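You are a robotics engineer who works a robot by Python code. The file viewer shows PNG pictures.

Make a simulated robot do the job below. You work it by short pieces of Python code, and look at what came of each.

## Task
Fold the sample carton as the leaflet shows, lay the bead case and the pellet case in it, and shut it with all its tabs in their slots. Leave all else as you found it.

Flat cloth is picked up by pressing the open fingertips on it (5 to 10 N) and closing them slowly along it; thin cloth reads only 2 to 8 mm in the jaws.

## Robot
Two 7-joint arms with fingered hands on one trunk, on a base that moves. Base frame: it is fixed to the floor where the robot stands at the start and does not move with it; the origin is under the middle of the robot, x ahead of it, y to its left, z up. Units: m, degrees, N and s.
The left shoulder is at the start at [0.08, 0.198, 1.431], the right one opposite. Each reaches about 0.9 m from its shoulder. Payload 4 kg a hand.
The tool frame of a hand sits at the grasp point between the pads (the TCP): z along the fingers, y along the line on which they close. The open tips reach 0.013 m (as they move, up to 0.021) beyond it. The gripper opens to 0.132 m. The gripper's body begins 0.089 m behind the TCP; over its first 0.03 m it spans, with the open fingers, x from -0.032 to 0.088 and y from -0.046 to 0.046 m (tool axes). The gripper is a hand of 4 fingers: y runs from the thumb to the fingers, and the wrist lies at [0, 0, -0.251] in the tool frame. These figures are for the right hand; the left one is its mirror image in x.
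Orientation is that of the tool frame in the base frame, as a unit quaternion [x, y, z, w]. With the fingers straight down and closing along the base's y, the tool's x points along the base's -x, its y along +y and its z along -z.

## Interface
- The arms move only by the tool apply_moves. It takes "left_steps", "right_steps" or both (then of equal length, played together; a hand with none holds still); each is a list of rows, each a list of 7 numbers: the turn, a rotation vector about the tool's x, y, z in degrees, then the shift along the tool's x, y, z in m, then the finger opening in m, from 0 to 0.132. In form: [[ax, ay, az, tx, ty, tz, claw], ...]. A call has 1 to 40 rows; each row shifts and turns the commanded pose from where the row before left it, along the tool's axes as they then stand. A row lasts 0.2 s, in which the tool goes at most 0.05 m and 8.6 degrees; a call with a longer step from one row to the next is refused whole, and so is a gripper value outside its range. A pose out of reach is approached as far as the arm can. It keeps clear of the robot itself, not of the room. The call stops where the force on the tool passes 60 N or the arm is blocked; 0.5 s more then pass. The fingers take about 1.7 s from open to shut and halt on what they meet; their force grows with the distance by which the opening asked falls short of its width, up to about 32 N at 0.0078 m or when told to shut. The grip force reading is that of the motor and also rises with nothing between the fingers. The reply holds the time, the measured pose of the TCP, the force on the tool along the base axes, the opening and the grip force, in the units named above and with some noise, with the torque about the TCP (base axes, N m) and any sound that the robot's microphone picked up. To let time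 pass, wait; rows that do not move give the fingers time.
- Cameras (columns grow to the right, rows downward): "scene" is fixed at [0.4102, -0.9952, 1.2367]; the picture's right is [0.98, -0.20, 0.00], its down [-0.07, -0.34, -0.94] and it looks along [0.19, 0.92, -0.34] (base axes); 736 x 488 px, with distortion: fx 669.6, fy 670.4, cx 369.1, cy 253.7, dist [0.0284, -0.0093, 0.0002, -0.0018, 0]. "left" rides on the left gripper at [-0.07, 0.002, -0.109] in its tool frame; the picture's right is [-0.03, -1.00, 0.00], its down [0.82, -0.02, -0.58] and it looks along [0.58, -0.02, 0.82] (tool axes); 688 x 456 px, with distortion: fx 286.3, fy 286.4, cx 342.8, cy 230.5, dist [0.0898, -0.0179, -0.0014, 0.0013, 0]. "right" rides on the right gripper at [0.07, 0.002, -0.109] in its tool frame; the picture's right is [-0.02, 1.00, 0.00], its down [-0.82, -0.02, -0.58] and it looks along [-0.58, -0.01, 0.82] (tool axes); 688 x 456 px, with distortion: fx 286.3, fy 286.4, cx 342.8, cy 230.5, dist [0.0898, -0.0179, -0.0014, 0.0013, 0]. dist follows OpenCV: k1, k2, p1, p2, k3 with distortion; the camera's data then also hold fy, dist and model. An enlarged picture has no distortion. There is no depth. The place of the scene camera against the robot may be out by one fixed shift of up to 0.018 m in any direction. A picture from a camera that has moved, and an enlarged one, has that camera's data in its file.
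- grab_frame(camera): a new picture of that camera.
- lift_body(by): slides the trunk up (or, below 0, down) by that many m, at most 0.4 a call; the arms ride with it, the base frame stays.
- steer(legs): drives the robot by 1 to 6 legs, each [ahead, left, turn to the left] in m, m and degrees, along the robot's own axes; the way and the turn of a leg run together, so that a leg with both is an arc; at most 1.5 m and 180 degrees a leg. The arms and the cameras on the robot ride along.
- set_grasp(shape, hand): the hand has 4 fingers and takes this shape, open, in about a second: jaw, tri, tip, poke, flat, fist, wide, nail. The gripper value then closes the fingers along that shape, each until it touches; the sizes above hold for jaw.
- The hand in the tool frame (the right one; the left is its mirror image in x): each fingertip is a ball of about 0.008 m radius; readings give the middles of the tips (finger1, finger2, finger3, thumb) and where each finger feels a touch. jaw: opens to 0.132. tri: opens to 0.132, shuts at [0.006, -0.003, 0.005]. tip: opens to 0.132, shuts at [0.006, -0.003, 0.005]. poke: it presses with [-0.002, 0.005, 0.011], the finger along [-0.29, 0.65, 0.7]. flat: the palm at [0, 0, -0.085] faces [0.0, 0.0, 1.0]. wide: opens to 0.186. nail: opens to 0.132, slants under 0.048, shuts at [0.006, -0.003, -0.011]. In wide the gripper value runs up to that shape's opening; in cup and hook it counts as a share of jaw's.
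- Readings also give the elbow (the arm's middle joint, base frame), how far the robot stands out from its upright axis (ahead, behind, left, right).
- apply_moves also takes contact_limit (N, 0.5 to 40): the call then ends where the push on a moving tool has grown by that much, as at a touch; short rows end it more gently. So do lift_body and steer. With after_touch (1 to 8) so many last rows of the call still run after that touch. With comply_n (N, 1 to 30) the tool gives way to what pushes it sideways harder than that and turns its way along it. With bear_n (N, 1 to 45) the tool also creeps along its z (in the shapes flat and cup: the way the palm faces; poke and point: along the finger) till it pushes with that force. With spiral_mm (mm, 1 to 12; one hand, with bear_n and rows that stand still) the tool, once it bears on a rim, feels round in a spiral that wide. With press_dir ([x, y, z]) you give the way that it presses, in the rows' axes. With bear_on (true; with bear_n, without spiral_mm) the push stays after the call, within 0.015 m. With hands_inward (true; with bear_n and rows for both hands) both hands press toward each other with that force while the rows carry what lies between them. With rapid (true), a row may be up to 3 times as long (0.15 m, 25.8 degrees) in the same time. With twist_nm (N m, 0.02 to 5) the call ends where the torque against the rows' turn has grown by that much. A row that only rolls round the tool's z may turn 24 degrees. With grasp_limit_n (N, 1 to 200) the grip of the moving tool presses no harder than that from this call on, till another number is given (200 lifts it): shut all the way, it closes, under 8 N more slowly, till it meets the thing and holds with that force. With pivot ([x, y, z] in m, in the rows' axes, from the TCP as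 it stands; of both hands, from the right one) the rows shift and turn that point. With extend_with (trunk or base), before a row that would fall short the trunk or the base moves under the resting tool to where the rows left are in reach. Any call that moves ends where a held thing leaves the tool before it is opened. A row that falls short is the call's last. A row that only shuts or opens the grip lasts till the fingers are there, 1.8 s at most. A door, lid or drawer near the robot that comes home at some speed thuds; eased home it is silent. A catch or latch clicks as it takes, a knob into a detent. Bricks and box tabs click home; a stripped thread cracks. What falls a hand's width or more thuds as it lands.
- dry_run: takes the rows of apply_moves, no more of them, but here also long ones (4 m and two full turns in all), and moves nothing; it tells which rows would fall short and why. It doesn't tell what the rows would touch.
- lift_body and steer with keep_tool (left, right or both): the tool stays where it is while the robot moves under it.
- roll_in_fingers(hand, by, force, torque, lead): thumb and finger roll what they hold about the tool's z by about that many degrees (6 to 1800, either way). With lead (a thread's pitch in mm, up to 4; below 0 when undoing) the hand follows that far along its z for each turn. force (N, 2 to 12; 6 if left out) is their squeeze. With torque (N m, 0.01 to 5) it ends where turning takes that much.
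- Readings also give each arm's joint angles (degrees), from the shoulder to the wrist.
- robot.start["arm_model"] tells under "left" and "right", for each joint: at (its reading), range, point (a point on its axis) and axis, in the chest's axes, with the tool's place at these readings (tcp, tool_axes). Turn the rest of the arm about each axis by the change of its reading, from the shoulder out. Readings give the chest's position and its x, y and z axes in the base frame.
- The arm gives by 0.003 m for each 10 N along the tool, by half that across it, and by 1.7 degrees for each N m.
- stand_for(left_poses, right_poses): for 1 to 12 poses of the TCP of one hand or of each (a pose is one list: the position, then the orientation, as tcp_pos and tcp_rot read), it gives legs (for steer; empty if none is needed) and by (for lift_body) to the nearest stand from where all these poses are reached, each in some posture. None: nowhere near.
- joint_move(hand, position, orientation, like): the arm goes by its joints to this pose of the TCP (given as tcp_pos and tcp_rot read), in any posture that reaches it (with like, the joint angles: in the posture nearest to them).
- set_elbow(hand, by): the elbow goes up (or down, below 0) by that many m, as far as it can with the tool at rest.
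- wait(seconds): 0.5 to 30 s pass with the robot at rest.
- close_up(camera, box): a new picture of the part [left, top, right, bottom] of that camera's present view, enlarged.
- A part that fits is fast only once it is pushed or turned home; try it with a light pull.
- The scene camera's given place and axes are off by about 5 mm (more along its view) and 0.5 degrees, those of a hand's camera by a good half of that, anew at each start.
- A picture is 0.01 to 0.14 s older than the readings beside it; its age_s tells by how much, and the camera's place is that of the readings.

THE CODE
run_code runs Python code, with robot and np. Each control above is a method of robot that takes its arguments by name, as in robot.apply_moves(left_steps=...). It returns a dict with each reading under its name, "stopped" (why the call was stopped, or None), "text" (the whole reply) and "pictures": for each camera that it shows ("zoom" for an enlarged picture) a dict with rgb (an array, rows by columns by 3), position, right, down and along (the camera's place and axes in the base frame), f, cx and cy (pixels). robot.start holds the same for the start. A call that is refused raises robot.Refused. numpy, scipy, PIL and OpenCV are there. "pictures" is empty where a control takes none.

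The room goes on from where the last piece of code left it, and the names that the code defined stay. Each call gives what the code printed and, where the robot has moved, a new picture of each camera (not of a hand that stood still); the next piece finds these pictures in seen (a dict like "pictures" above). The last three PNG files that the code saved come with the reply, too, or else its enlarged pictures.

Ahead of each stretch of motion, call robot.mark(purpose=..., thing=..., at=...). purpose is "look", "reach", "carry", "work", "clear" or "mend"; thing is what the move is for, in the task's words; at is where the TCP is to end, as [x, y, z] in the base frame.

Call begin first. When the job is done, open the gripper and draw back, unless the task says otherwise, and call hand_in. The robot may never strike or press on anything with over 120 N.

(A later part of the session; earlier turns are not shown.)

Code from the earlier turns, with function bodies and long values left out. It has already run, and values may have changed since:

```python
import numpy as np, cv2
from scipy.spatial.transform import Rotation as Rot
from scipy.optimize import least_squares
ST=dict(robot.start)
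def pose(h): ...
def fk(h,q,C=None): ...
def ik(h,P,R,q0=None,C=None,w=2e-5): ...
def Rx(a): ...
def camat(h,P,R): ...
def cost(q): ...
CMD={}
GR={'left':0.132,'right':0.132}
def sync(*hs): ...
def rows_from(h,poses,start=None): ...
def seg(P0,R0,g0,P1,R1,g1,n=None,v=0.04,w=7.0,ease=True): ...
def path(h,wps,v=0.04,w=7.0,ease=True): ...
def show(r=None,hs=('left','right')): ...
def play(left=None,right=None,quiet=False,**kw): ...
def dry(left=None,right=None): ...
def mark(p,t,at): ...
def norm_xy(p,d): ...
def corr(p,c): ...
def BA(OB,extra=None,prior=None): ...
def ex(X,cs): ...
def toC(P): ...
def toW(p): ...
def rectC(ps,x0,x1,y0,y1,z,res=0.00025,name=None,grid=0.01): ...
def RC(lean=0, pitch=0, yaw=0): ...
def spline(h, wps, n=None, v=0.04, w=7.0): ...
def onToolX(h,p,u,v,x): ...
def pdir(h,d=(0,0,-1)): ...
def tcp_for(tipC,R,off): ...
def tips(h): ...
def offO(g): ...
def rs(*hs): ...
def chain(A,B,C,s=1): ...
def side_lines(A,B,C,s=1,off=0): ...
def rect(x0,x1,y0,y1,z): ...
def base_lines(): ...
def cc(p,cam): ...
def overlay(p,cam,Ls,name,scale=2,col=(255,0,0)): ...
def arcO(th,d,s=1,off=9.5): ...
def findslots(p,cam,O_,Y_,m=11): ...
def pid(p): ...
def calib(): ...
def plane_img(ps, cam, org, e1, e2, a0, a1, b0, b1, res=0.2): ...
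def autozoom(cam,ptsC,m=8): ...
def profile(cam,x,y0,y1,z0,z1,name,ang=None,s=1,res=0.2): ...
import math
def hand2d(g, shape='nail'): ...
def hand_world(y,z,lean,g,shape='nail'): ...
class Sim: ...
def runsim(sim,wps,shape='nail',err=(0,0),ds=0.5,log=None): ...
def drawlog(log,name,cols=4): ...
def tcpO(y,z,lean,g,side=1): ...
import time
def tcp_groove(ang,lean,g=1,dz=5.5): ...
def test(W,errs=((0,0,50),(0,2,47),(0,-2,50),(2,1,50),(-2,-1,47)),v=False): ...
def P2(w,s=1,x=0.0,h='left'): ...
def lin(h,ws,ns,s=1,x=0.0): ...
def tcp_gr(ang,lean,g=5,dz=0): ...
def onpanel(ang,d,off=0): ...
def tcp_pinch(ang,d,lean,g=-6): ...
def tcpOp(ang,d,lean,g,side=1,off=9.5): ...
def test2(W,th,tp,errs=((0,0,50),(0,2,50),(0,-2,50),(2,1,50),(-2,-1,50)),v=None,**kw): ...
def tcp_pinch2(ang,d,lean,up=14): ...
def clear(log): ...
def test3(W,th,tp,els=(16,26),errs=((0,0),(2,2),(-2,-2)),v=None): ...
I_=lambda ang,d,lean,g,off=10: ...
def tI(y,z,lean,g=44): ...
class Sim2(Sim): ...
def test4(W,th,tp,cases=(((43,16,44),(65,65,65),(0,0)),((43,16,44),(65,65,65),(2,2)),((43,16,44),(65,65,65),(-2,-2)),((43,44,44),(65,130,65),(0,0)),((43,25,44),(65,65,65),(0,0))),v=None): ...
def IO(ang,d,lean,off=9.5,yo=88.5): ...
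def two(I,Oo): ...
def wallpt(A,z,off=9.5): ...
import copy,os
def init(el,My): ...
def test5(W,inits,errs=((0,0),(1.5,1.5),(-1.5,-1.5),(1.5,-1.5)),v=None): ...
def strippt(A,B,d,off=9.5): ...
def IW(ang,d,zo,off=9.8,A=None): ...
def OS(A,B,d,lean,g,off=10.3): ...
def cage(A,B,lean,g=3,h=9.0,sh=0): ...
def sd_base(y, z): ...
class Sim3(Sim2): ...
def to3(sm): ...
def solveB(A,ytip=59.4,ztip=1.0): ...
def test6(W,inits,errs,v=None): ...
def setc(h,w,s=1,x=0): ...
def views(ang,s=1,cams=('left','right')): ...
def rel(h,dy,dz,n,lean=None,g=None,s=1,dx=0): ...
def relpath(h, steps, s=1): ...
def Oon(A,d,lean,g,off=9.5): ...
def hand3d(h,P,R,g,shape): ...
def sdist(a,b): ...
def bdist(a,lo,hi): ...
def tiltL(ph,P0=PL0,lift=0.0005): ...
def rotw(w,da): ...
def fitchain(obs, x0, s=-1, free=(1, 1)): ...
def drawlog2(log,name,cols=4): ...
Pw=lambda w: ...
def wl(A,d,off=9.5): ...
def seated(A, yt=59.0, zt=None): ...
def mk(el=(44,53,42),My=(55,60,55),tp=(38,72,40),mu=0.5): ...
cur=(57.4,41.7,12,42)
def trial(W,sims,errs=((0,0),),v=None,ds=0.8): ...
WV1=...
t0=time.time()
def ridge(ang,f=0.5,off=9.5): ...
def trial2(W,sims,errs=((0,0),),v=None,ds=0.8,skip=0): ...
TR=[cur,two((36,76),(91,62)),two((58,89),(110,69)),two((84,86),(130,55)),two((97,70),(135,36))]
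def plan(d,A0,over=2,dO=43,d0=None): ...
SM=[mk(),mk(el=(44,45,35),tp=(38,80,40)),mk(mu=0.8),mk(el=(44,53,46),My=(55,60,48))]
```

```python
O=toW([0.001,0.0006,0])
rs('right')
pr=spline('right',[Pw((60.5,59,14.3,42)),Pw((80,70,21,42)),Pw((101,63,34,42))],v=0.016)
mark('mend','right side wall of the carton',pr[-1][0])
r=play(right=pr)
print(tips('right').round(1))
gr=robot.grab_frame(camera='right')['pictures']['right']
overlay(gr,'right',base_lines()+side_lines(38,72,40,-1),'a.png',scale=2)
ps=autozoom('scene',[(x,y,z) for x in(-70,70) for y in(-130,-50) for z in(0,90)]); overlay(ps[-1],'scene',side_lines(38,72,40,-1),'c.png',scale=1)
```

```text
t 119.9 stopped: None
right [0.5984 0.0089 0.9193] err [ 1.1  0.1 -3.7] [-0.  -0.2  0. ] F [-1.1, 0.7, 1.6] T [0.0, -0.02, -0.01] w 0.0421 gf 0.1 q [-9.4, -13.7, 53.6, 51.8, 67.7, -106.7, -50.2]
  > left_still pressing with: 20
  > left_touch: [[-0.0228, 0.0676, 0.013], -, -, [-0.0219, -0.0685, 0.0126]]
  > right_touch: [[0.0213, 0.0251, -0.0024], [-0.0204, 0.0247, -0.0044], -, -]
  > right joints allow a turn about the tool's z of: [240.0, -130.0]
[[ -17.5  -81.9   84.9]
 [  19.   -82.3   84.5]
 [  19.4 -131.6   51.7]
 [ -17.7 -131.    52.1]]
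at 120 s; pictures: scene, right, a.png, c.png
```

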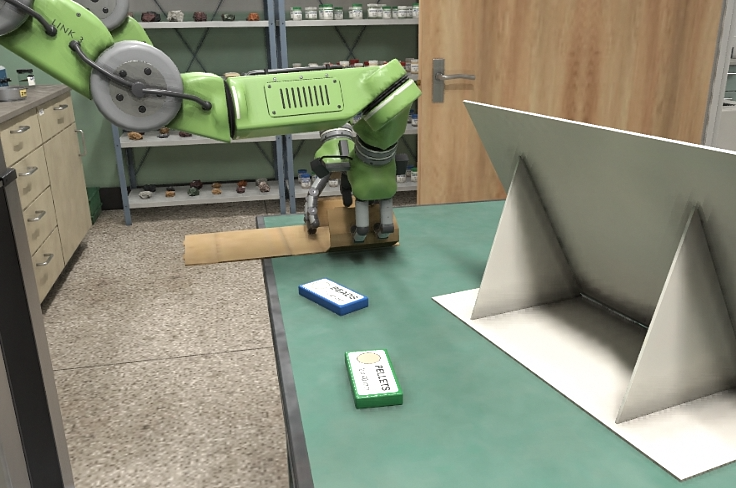

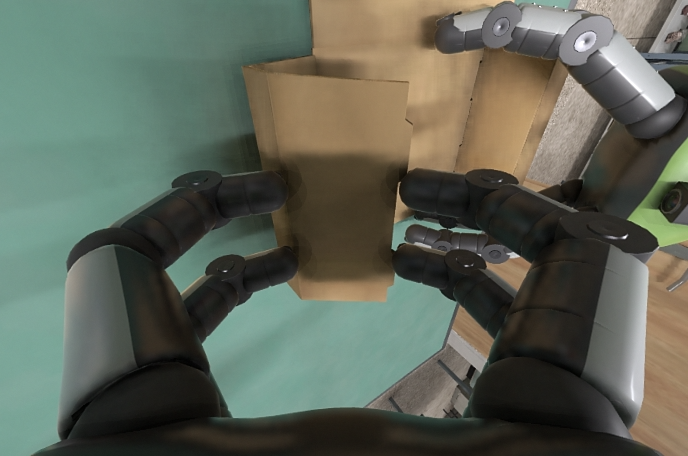

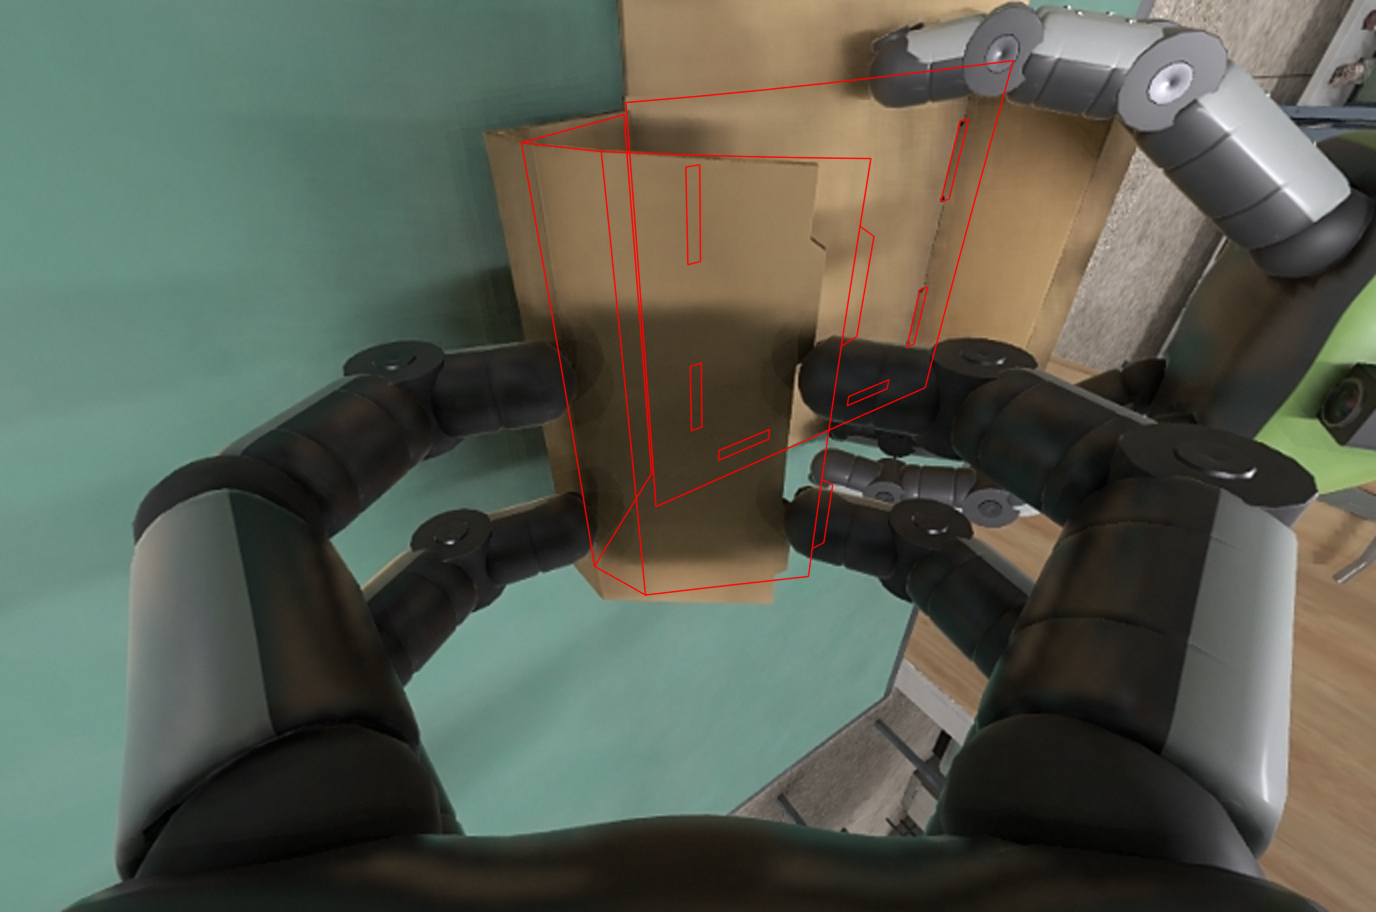

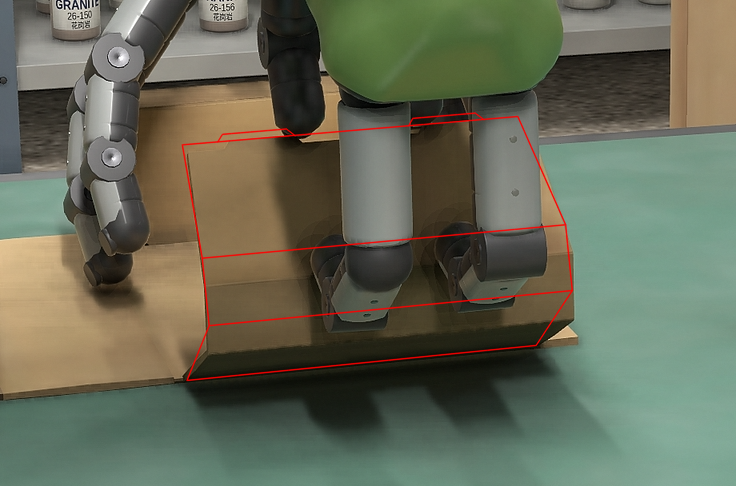

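```python
zs_=ps[-1]
obs=[(gr,'right',1,-56,1.5,243,66),(gr,'right',2,-56,1.5,266,71),(gr,'right',3,-53,1.5,408,82),(gr,'right',0,-56,-1,313,56),(gr,'right',2,56,1.5,302,299),(gr,'right',3,53,1.5,386,301),
     (zs_,'scene',1,-56,1.5,207,354),(zs_,'scene',1,56,1.5,574,320),(zs_,'scene',2,-56,1.5,208,286),(zs_,'scene',2,56,1.5,573,252)]
x_,f_=fitchain(obs,(30,67,45)); print(x_,f_); print(chain(*x_[:3]).round(1))
c_=toC(pose('right')[0])*1000; print(c_); cur=(-c_[1],c_[2],34,42)
def mk2(th,el=(44,58,42),My=(55,60,55),tp=(38,65,40),mu=0.5):
    s=Sim3(th,tp,el=el,My=My); s.kc=6; s.mu=mu; s.th=np.radians(np.array(th,float)); return s
th0=tuple(x_[:3])
SM=[mk2(th0),mk2(th0,tp=(38,57,40),el=(44,66,42)),mk2(th0,tp=(34,62,40),mu=0.8),mk2(th0,el=(44,58,35),tp=(38,65,38))]
def plan3(d=13,A0=47,over=2,dO=43):
    W=[cur,two((88,96),(135,61)),two((104,86),(138,47)),two((106,70),(134,32))]
    W.append(two(onpanel((A0-4,92,55),d+3,9.5),wl(A0-4,dO+3)))
    W.append(two(onpanel((A0,112,58),d,9.5),wl(A0,dO)))
    for i,A in enumerate((A0,A0+5,A0+10,A0+15)):
        s_=seated(A); W.append(two(onpanel(s_,d+i*1.2,9.5-over),wl(A,dO)))
    return W
W=plan3(); print(np.round(W,1).tolist())
trial2(W,SM,errs=((0,0),(2,2),(-2,-2),(2,-2)),v='a.png',skip=1)
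print([round(float((hand_world(*w)[:,1]-hand_world(*w)[:,2]).min())) for w in W])
```

```text
[28.5 63.8 47.6 -1.   1.4] [-1.5  0.2 -1.   1.6  0.7  0.1  2.  -1.5 -0.2 -0.3  0.7 -0.1  0.7  0.1
 -0.4 -0.5 -0.6 -0.5 -0.3 -0.6 -0.1  0.1]
[[ 79.    1.5]
 [122.1  24.9]
 [121.3  44.9]
 [ 85.3  75.1]
 [ 83.   77.1]]
[   1.0722 -100.9175   59.3   ]
[[100.9, 59.3, 34.0, 42.0], [104.9, 69.7, 36.7, 42.6], [112.7, 59.3, 48.9, 35.7], [111.1, 44.5, 53.6, 31.2], [94.2, 32.3, 39.7, 30.6], [91.8, 25.4, 25.3, 25.6], [94.5, 19.6, 11.9, 21.9], [92.4, 21.1, 7.5, 22.6], [90.2, 22.5, 3.1, 23.3], [87.9, 23.6, -1.3, 23.9]]
0 (0, 0)  38/65/40 38/66/40 45/96/51 47/112/56 46/132/49(58,1.6|6) 51/128/53(59,1.2|8) 56/123/57(59,1.0|8) 60/119/62(59,0.7|8)
0 (2, 2)  38/65/40 38/65/40 45/93/50 47/111/57 46/132/48(58,1.6|6) 50/129/51(58,1.2|9) 55/125/55(58,0.9|10) 60/120/60(59,0.6|11)
0 (-2, -2)  17/66/45 0/92/48 -1/135/42 5/145/41(61,6.4|2) 0/137/46 4/134/48 9/133/49 13/130/50
0 (2, -2)  15/64/44 -3/84/43 -8/116/51 -6/120/55 -9/117/61 -4/118/59 1/119/57 6/120/56
1 (0, 0)  19/60/46 -1/87/38 -3/120/46 -1/126/49 -4/122/54 2/123/54 7/123/53 11/122/53
1 (2, 2)  19/59/45 2/79/46 -2/113/49 -1/117/53 -3/115/58 1/115/57 6/115/56 11/115/56
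1 (-2, -2)  18/62/48 -3/95/33 -4/127/45 -3/129/49 -5/125/57 0/126/56 6/126/55 10/125/55
1 (2, -2)  16/61/48 -3/84/43 -8/116/51 -6/120/55 -9/117/60 -4/118/59 1/119/57 6/120/56
2 (0, 0)  34/62/40 31/68/44 44/94/53 47/113/55 46/132/48(58,1.6|7) 51/128/52(58,1.2|9) 56/123/57(59,0.9|10) 61/119/61(59,0.6|10)
2 (2, 2)  34/62/40 34/63/41 43/88/57 47/107/62 45/129/52(59,2.0|7) 50/128/53(59,1.3|7) 55/124/57(59,0.9|10) 60/120/61(59,0.6|10)
2 (-2, -2)  17/65/46 0/92/48 0/136/42 6/146/41(61,5.0|2) 2/142/45(62,7.4|2) 6/139/45(62,9.4|1) 10/136/47(62,10.9|1) 14/133/48(61,10.8|1)
2 (2, -2)  15/64/45 -3/84/43 -10/121/28 -14/113/54 -13/93/85 -9/96/82 -4/98/79 0/100/76
3 (0, 0)  38/65/38 38/66/39 46/98/48 47/115/52 46/133/47(58,1.6|6) 51/129/51(58,1.2|8) 55/124/56(58,0.9|9) 60/119/60(58,0.7|9)
3 (2, 2)  38/65/38 38/65/38 45/95/47 47/113/53 46/133/47(58,1.6|6) 50/129/51(58,1.2|9) 55/125/55(58,0.9|10) 59/121/59(58,0.6|11)
3 (-2, -2)  17/67/43 -4/95/33 -4/128/42 -2/132/44 -5/128/50 1/129/50 6/129/49 11/129/49
3 (2, -2)  15/66/42 -4/84/43 -8/116/49 -7/120/52 -9/117/60 -4/118/59 1/119/57 6/120/55
[39, 46, 28, 11, 10, 16, 18, 21, 23, 25]
at 120 s; pictures: a.png
```

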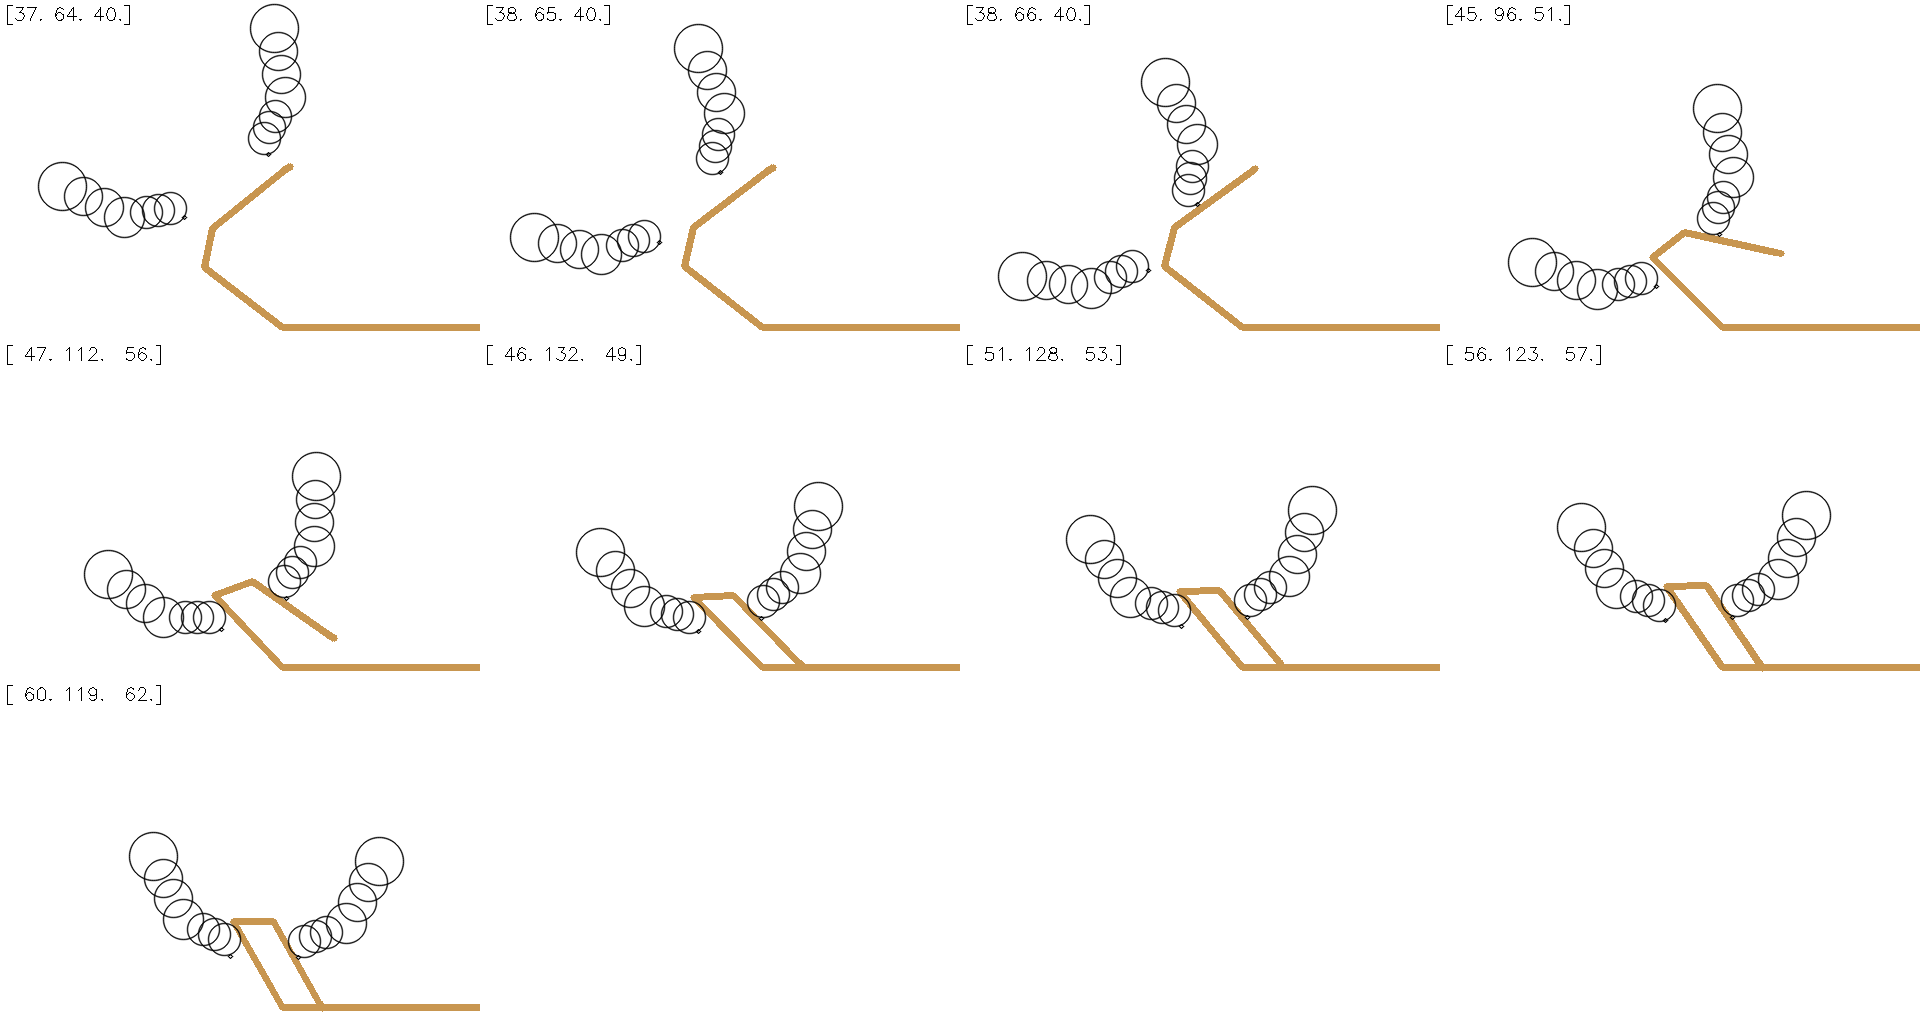

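```python
SM=[mk2(th0,tp=(38,58,40),el=(44,62,42)),mk2(th0,tp=(38,53,40),el=(44,66,42)),mk2(th0,tp=(34,60,40),mu=0.8),mk2(th0,el=(44,58,35),tp=(38,65,38))]
def plan3(d=13,A0=47,over=2,dO=43):
    W=[cur,(100,76,34,42),(116,74,40,42),two((109,82),(136,40)),two((101,72),(127,30))]
    W.append(two(onpanel((A0-2,90,55),d+3,9.5),wl(A0-2,dO+2)))
    W.append(two(onpanel((A0,112,58),d,9.5),wl(A0,dO)))
    for i,A in enumerate((A0,A0+5,A0+10,A0+15)):
        s_=seated(A); w=two(onpanel(s_,d+i*1.2,9.5-over),wl(A,dO)); W.append((*w[:3],22))
    return W
W=plan3(); print(np.round(W,1).tolist())
trial2(W,SM,errs=((0,0),(2,2),(-2,-2),(2,-2),(-2,2)),v='a.png',skip=2)
print([round(float((hand_world(*w)[:,1]-hand_world(*w)[:,2]).min())) for w in W])
q=np.array(ST['right_joint angles'])
for w in W[3:6]:
    P,R,g=Pw(w); q,e=ik('right',P,R,q); print(q.round(0),round(e,4),fk('right',q)[2][[3,5]].round(3).tolist())
```

```text
[[100.9, 59.3, 34.0, 42.0], [100.0, 76.0, 34.0, 42.0], [116.0, 74.0, 40.0, 42.0], [113.2, 55.1, 57.3, 33.9], [104.6, 45.2, 58.2, 33.4], [92.7, 33.4, 40.5, 30.6], [91.8, 25.4, 25.3, 25.6], [94.5, 19.6, 11.9, 22.0], [92.4, 21.1, 7.5, 22.0], [90.2, 22.5, 3.1, 22.0], [87.9, 23.6, -1.3, 22.0]]
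0 (0, 0)  38/58/40 38/65/44 46/92/53 47/112/57 46/131/49(59,1.7|6) 51/128/52(59,1.2|9) 55/124/57(59,0.8|11) 60/119/61(59,0.5|12)
0 (2, 2)  38/58/40 38/62/42 45/89/53 47/109/60 46/131/50(59,1.8|6) 50/128/52(58,1.1|10) 55/124/56(59,0.8|12) 60/121/60(59,0.4|16)
0 (-2, -2)  38/58/40 39/68/45 46/95/54 47/112/59 46/130/51(59,1.8|7) 51/127/54(59,1.2|8) 56/122/58(59,0.9|10) 62/118/63(59,0.5|11)
0 (2, -2)  38/58/40 37/67/44 43/95/54 43/114/58 41/135/45(59,1.9|9) 46/133/47(58,1.2|14) 51/129/51(58,0.8|17) 56/125/55(58,0.4|18)
0 (-2, 2)  38/58/40 41/63/43 49/90/52 51/109/56 50/127/53(59,1.5|4) 55/123/57(59,1.1|6) 60/119/61(59,0.8|8) 65/115/66(59,0.5|9)
1 (0, 0)  38/53/40 38/64/46 46/92/54 47/111/58 46/131/49(59,1.7|6) 51/128/52(59,1.2|9) 55/124/57(59,0.8|11) 60/119/61(59,0.5|12)
1 (2, 2)  38/53/40 38/61/44 45/88/55 47/108/61 46/130/51(59,1.8|6) 50/128/52(58,1.2|10) 55/124/56(59,0.8|12) 60/121/60(59,0.4|15)
1 (-2, -2)  38/53/40 39/67/47 46/94/55 47/112/59 46/130/51(59,1.8|7) 51/127/54(59,1.2|8) 56/122/58(59,0.9|10) 62/118/63(59,0.5|11)
1 (2, -2)  38/53/40 36/66/46 42/94/55 43/114/59 41/135/45(59,1.9|9) 46/133/47(58,1.2|14) 51/129/51(58,0.8|17) 56/125/55(58,0.4|18)
1 (-2, 2)  38/53/40 41/62/45 49/89/53 51/109/56 50/127/53(59,1.5|4) 55/123/57(59,1.1|6) 60/119/61(59,0.8|8) 65/115/66(59,0.5|9)
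2 (0, 0)  34/60/40 38/66/44 46/92/53 47/113/56 46/132/48(58,1.6|6) 51/128/52(58,1.1|11) 56/124/56(59,0.6|14) 60/120/61(59,0.4|14)
2 (2, 2)  34/60/40 37/63/42 45/87/56 47/107/62 45/130/51(59,1.9|7) 50/128/53(59,1.2|8) 55/124/56(59,0.8|12) 60/121/60(59,0.3|17)
2 (-2, -2)  34/60/40 39/68/45 47/95/53 47/113/57 46/131/49(59,1.7|6) 51/127/53(59,1.1|10) 56/123/58(59,0.7|12) 62/118/62(59,0.4|13)
2 (2, -2)  34/60/40 34/68/45 42/95/54 43/115/57 41/136/44(58,1.8|9) 46/133/47(58,1.2|14) 51/129/51(58,0.7|19) 56/125/55(58,0.3|20)
2 (-2, 2)  34/60/40 41/64/42 49/90/51 51/110/55 50/128/52(58,1.5|4) 55/124/56(58,1.0|8) 60/120/60(59,0.6|11) 65/116/64(59,0.3|13)
3 (0, 0)  38/65/38 38/68/39 46/95/48 47/115/52 46/133/47(58,1.6|6) 51/129/51(58,1.1|10) 55/125/55(58,0.7|14) 60/120/60(58,0.4|15)
3 (2, 2)  38/65/38 38/65/38 45/92/47 47/111/55 46/133/47(58,1.7|5) 50/129/50(58,1.1|12) 55/125/55(58,0.8|13) 60/122/58(58,0.3|17)
3 (-2, -2)  38/65/38 39/71/41 47/98/49 47/115/53 46/132/49(58,1.6|6) 51/127/53(59,1.1|9) 56/123/57(59,0.8|11) 62/118/62(59,0.4|12)
3 (2, -2)  38/65/38 38/69/40 43/98/49 43/117/53 41/137/43(58,1.7|9) 46/133/46(58,1.2|15) 51/129/50(58,0.7|18) 56/125/55(58,0.4|19)
3 (-2, 2)  38/65/38 41/66/38 49/92/47 51/112/52 50/128/51(58,1.6|4) 55/124/55(58,1.1|6) 60/120/59(58,0.7|9) 65/116/64(59,0.4|11)
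[39, 55, 48, 18, 7, 10, 16, 18, 21, 23, 25]
[   2.   -7.   43.   43.   91. -108.  -68.] 0.0 [[0.317, -0.203, 1.143], [0.61, -0.215, 1.051]]
[   1.   -5.   40.   42.   91. -105.  -70.] 0.0 [[0.321, -0.201, 1.141], [0.61, -0.208, 1.038]]
[  -7.  -10.   46.   49.   72. -101.  -59.] 0.0 [[0.308, -0.185, 1.145], [0.606, -0.146, 1.085]]
at 120 s; pictures: a.png
```

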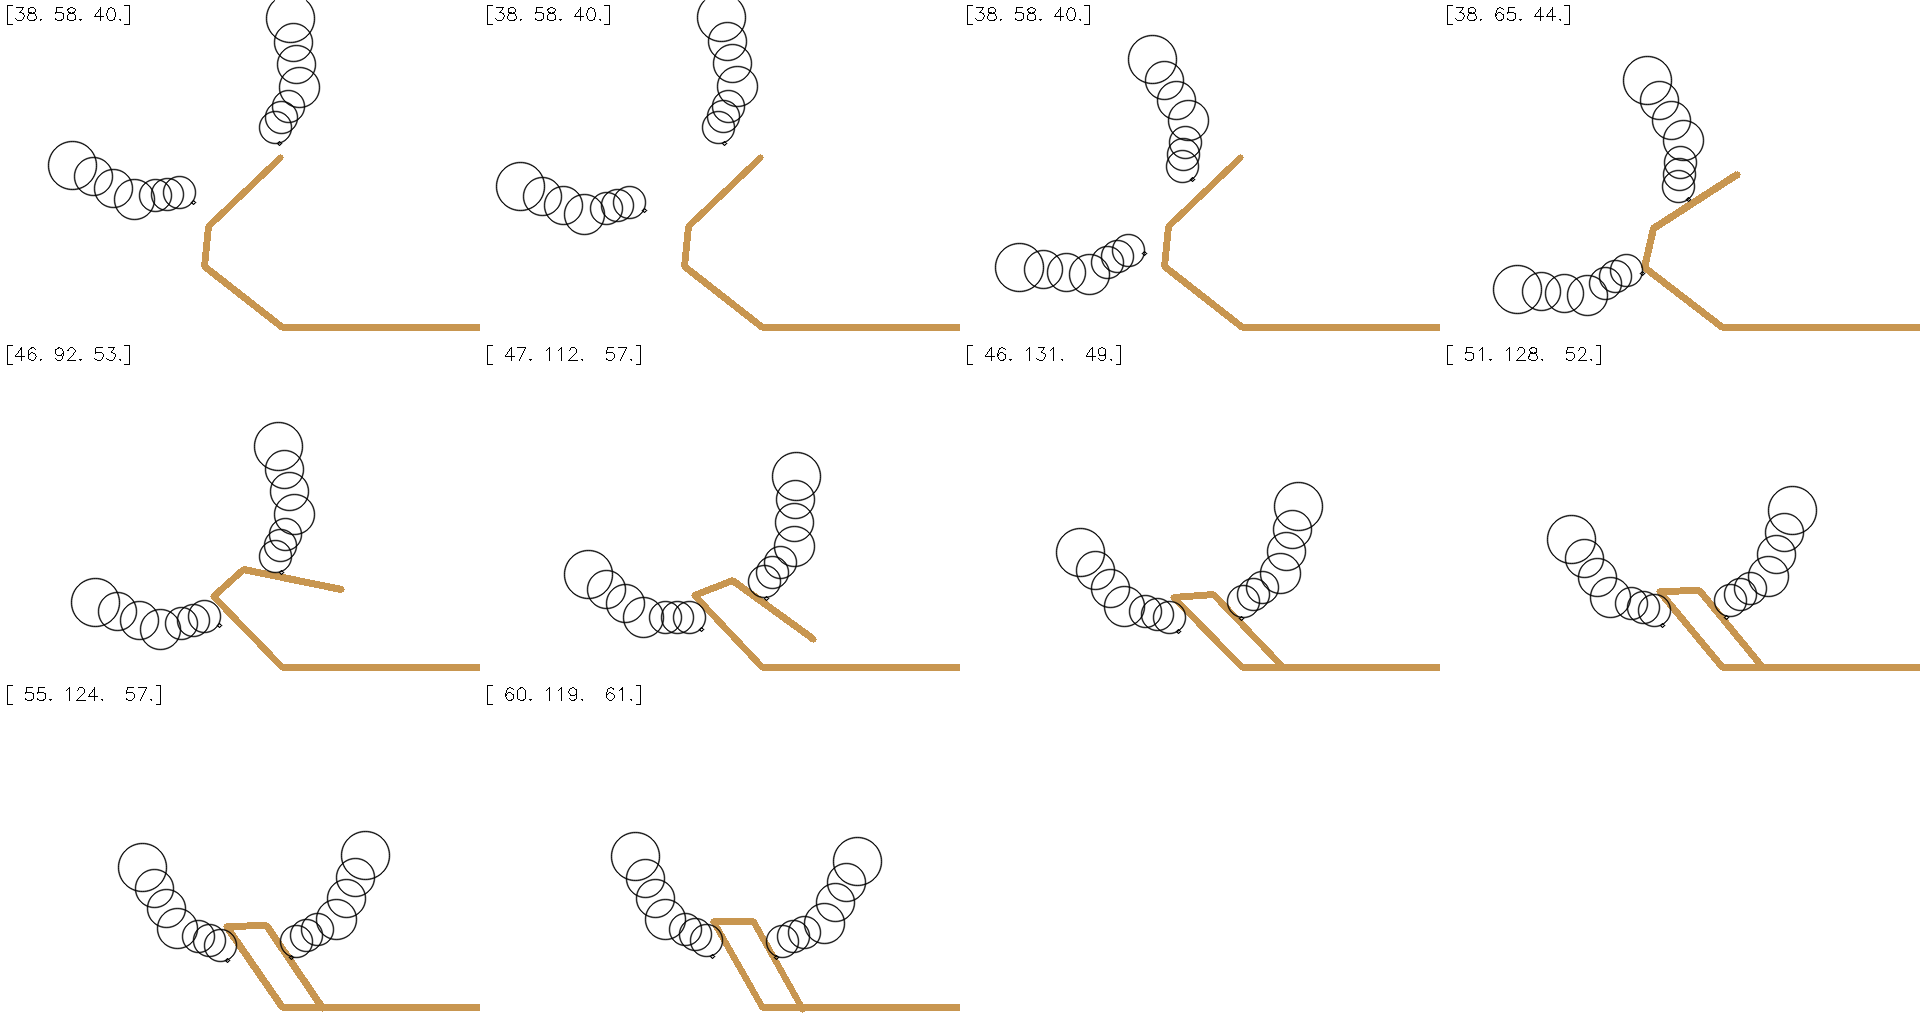

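```python
W=plan3(14,48); W[3]=two((106,82),(137,40)); W[4]=two((99,71),(128,30)); W[4]=(*W[4][:3],W[3][3])
print(np.round(W,1).tolist())
trial2(W,SM[:3],errs=((0,0),(2,-2),(-2,2)),skip=3)
rs('right')
p1=spline('right',[Pw(w) for w in W[1:5]],v=0.016)
sv=(CMD['right'],GR['right']); CMD['right']=p1[-1][:2]; GR['right']=p1[-1][2]
p2=lin('right',W[5:7],[3,3],-1)
CMD['right'],GR['right']=sv
pr=p1+p2; print(len(pr))
mark('work','right side wall of the carton',pr[-1][0])
r=play(right=pr)
print(tips('right').round(1))
gr=robot.grab_frame(camera='right')['pictures']['right']
overlay(gr,'right',base_lines()+side_lines(48,112,58,-1),'a.png',scale=2)
pl_=autozoom('left',[(x,y,z) for x in(-60,72) for y in(-100,-40) for z in(0,45)]); overlay(pl_[-1],'left',base_lines()+side_lines(48,112,58,-1),'b.png',scale=1)
ps=autozoom('scene',[(x,y,z) for x in(-70,70) for y in(-130,-50) for z in(0,70)]); overlay(ps[-1],'scene',side_lines(48,112,58,-1),'c.png',scale=1)
```

```text
[[100.9, 59.3, 34.0, 42.0], [100.0, 76.0, 34.0, 42.0], [116.0, 74.0, 40.0, 42.0], [112.6, 54.5, 53.6, 36.2], [104.5, 44.1, 54.7, 36.2], [91.8, 33.4, 38.6, 31.2], [91.2, 25.2, 23.1, 26.1], [94.0, 19.6, 10.0, 22.0], [91.9, 21.1, 5.6, 22.0], [89.7, 22.4, 1.3, 22.0], [87.4, 23.4, -3.1, 22.0]]
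0 (0, 0)  37/67/45 46/91/54 48/111/58 46/131/49(59,1.5|8) 51/127/53(59,1.1|10) 56/123/57(59,0.7|13) 61/119/62(59,0.4|14)
0 (2, -2)  37/69/46 43/94/55 44/114/59 42/134/46(59,1.8|11) 47/133/47(58,1.0|16) 52/128/51(58,0.6|19) 57/124/56(58,0.3|19)
0 (-2, 2)  39/66/45 50/88/54 52/109/57 51/127/54(59,1.4|5) 56/123/58(59,1.0|8) 61/119/62(59,0.6|9) 66/114/66(59,0.3|10)
1 (0, 0)  37/66/47 46/90/56 48/111/59 46/131/49(59,1.5|8) 51/127/53(59,1.1|10) 56/123/57(59,0.7|13) 61/119/62(59,0.4|14)
1 (2, -2)  36/68/47 42/93/56 44/113/60 42/134/46(59,1.8|11) 47/133/47(58,1.0|16) 52/128/51(58,0.6|19) 57/124/56(58,0.3|19)
1 (-2, 2)  39/65/46 50/87/56 52/108/58 51/127/54(59,1.4|5) 56/123/58(59,1.0|8) 61/119/62(59,0.6|9) 66/114/66(59,0.3|10)
2 (0, 0)  35/68/46 46/90/56 48/111/58 46/131/49(59,1.5|8) 52/128/53(58,0.9|13) 56/123/57(59,0.7|13) 61/119/61(59,0.3|16)
2 (2, -2)  32/70/46 42/92/57 44/113/59 42/134/46(59,1.8|11) 47/132/48(58,1.1|15) 52/128/52(58,0.6|19) 57/124/56(59,0.3|21)
2 (-2, 2)  39/66/44 49/87/55 52/108/58 51/127/54(59,1.3|5) 56/123/57(59,0.9|9) 61/119/61(59,0.5|12) 66/115/66(59,0.2|12)
12
t 123.1 stopped: stopped in row 12 (right hand): the held thing left the tool; the commanded pose is now the measured one
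right [0.5961 0.018  0.889 ] err [-0.7 -0.6  3.8] [ 1.4 -0.3  0.2] F [-0.3, 0.3, 3.0] T [-0.07, 0.09, 0.03] w 0.0245 gf 0.1 q [-15.7, -11.4, 51.5, 50.0, 55.6, -102.2, -47.1]
  > left_still pressing with: 20
  > left_touch: [[-0.0226, 0.0683, 0.0133], -, -, [-0.0219, -0.0678, 0.0118]]
  > right_touch: [-, -, -, [0.0235, -0.0222, -0.0016]]
  > right joints allow a turn about the tool's z of: [230.0, -130.0]
  > stopped in row 12 (right hand): the held thing left the tool; the commanded pose is now the measured one
[[ -19.3  -78.6   48. ]
 [  17.7  -76.9   48.6]
 [  16.6 -116.2   29.3]
 [ -18.5 -118.3   26.5]]
at 123 s; pictures: scene, right, a.png, b.png, c.png
```

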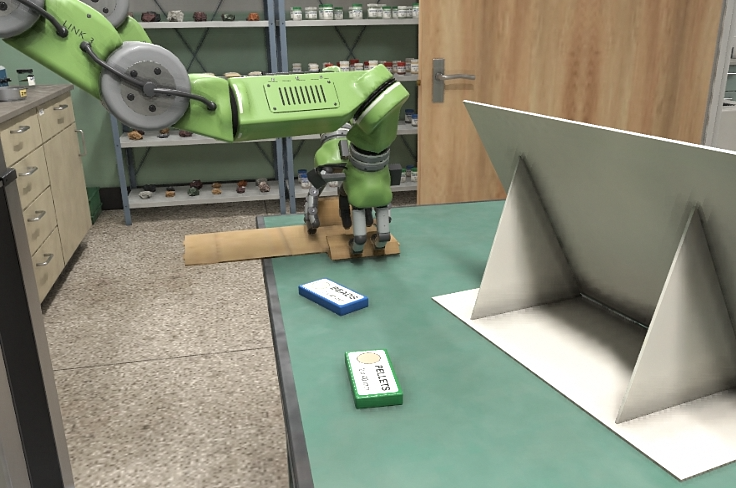

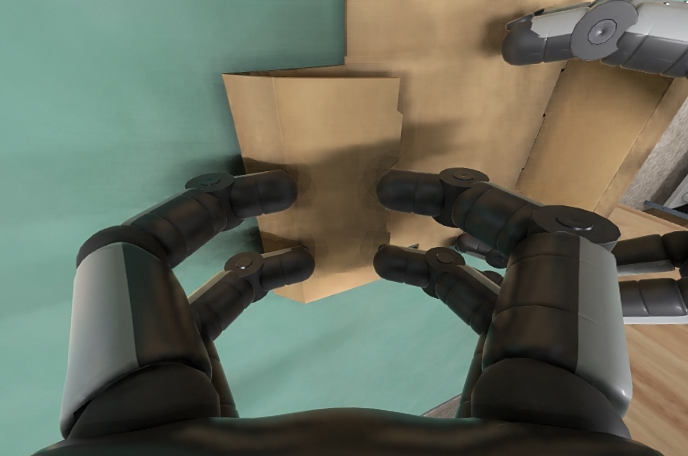

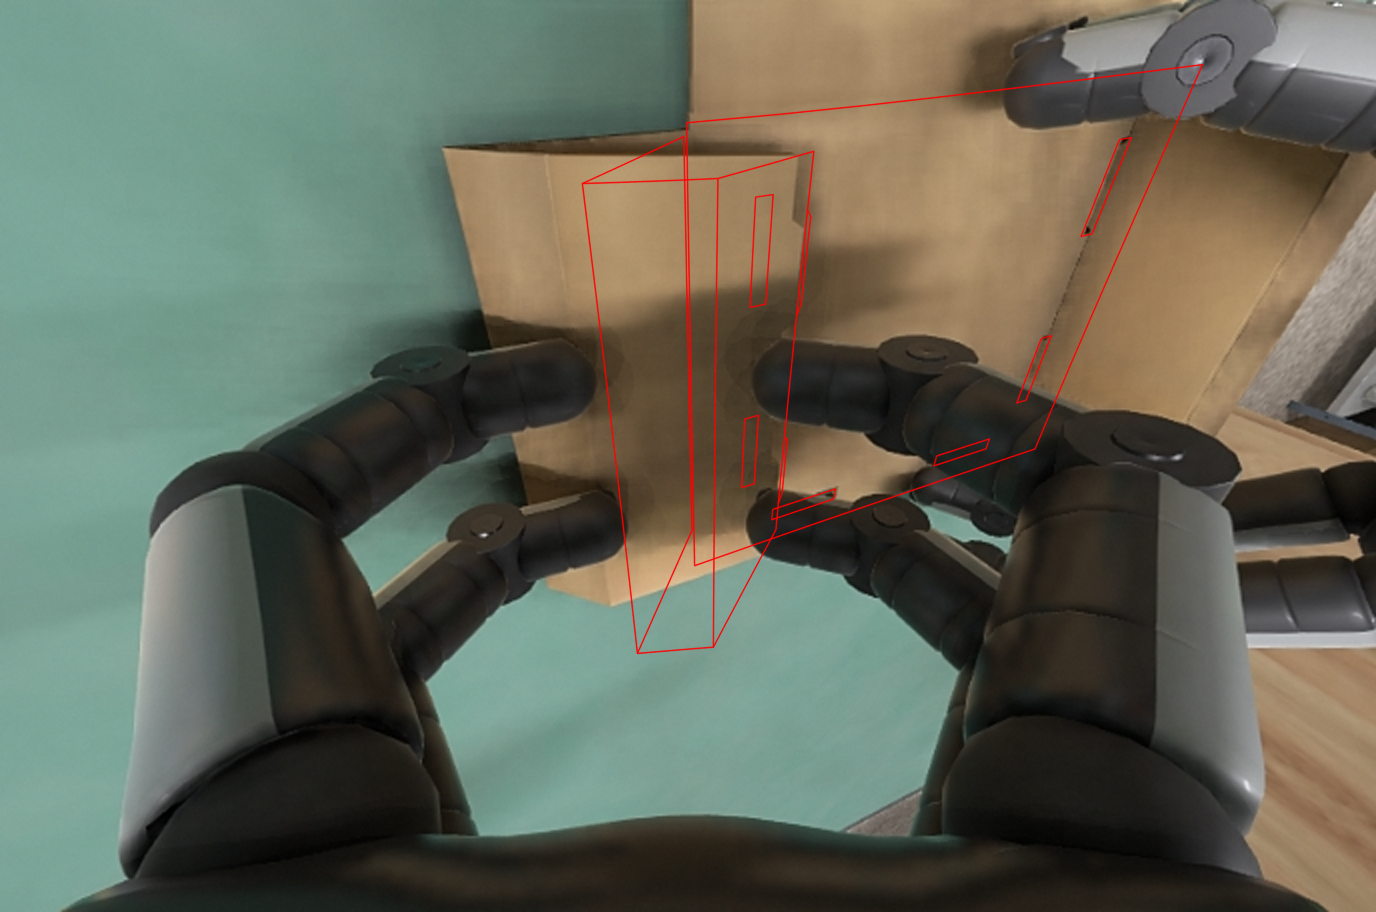

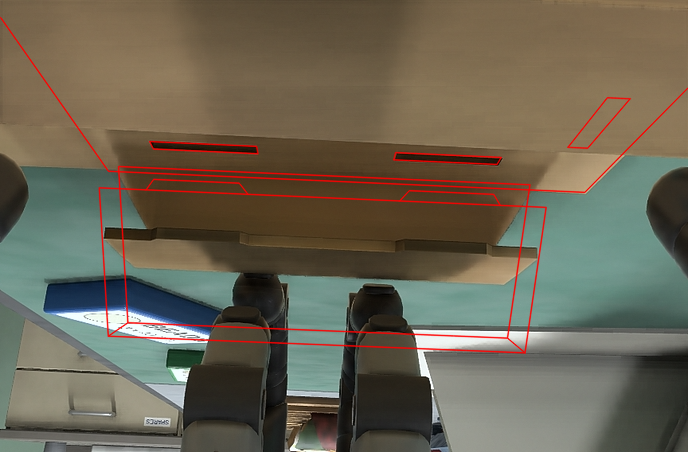

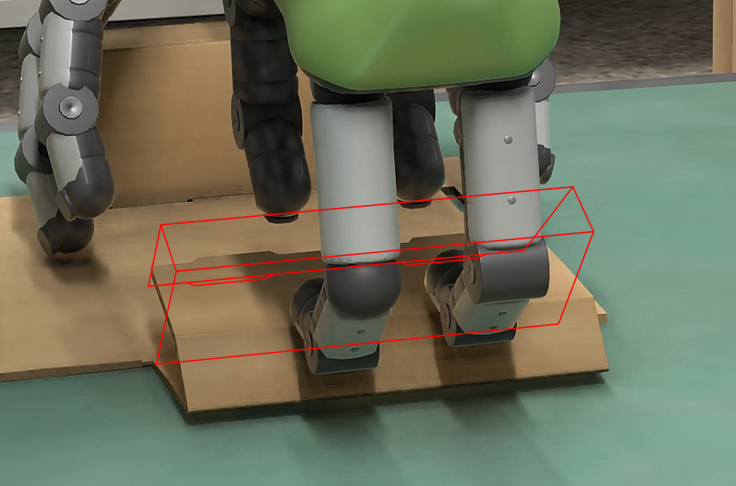

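```python
zs_=ps[-1]; zl_=pl_[-1]
obs=[(gr,'right',1,-56,1.5,222,74),(gr,'right',2,-56,1.5,273,77),(gr,'right',3,-53,1.5,400,78),(gr,'right',0,-56,-1,345,64),(gr,'right',2,56,1.5,305,303),
     (zs_,'scene',1,-56,1.5,189,410),(zs_,'scene',1,56,1.5,608,371),(zs_,'scene',2,-56,1.5,174,335),(zs_,'scene',3,-53,1.5,152,266),(zl_,'left',3,-53,1.5,105,239),(zl_,'left',3,53,1.5,538,259),(zl_,'left',2,56,1.5,503,285)]
x_,f_=fitchain(obs,(4,135,40)); print(x_,f_); print(chain(*x_[:3]).round(1))
c_=toC(pose('right')[0])*1000; print(c_,Rot.from_matrix(pose('right')[1]@RC(-23,0,0).T).as_rotvec(degrees=True)); cur=(-c_[1],c_[2],25,26)
th0=tuple(x_[:3])
SM=[mk2(th0,tp=(36,68,40),el=(44,66,42)),mk2(th0,tp=(28,62,40),el=(44,70,42)),mk2(th0,tp=(34,75,40),el=(44,58,42),mu=0.8),mk2(th0,el=(44,58,35),tp=(38,72,38))]
W=[cur,two((80,48),(116,44)),two((80,50),(118,62)),two((81,50),(138,50)),two((83,50),(137,27)),two((82,50),(121,22))]
print(np.round(W,1).tolist())
trial2(W,SM,errs=((0,0),(2,2),(-2,-2)),v='a.png')
```

```text
[  4.5 128.6  42.1  -1.1   1.9] [-1.1  0.3 -0.4  1.2 -0.1 -0.2  1.2  0.3  0.6 -0.2 -0.2  0.7 -0.4 -0.5
  0.2 -0.3 -0.7 -0.8 -1.2 -0.3 -1.  -0.6 -0.5 -0.4 -0.1  0.2]
[[ 79.    1.5]
 [127.8   5.3]
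 [114.2  19.9]
 [ 67.3  23.9]
 [ 64.4  24.1]]
[ -0.7002 -91.7002  29.    ] [ 1.4951 -0.3284  0.2496]
[[91.7, 29.0, 25.0, 26.0], [96.8, 35.1, 6.3, 20.2], [102.3, 45.5, -17.5, 23.8], [109.5, 39.0, -0.0, 41.0], [105.7, 28.4, 23.1, 42.7], [95.1, 27.1, 35.7, 32.0]]
0 (0, 0)  16/99/58 25/95/58 26/98/57 27/98/57 38/98/59
0 (2, 2)  19/96/58 25/94/56 26/96/55 27/96/56 38/96/58
0 (-2, -2)  15/107/52 24/97/59 25/99/59 27/100/59 37/99/60
1 (0, 0)  15/97/61 20/94/60 20/95/59 21/96/59 38/96/62
1 (2, 2)  16/95/61 22/92/59 21/94/57 23/95/57 38/95/60
1 (-2, -2)  14/105/55 19/95/61 20/97/60 22/98/60 37/97/63
2 (0, 0)  16/100/57 20/96/58 20/97/57 22/98/57 38/97/60
2 (2, 2)  16/96/58 22/94/56 22/96/55 24/97/55 38/96/59
2 (-2, -2)  16/108/50 20/97/59 21/99/58 22/100/58 37/98/62
3 (0, 0)  17/102/55 26/98/54 27/101/53 28/101/53 38/101/54
3 (2, 2)  20/100/54 27/96/53 27/98/51 28/99/51 38/100/53
3 (-2, -2)  15/108/51 25/100/55 26/102/54 28/103/54 37/102/56
at 123 s; pictures: a.png
```

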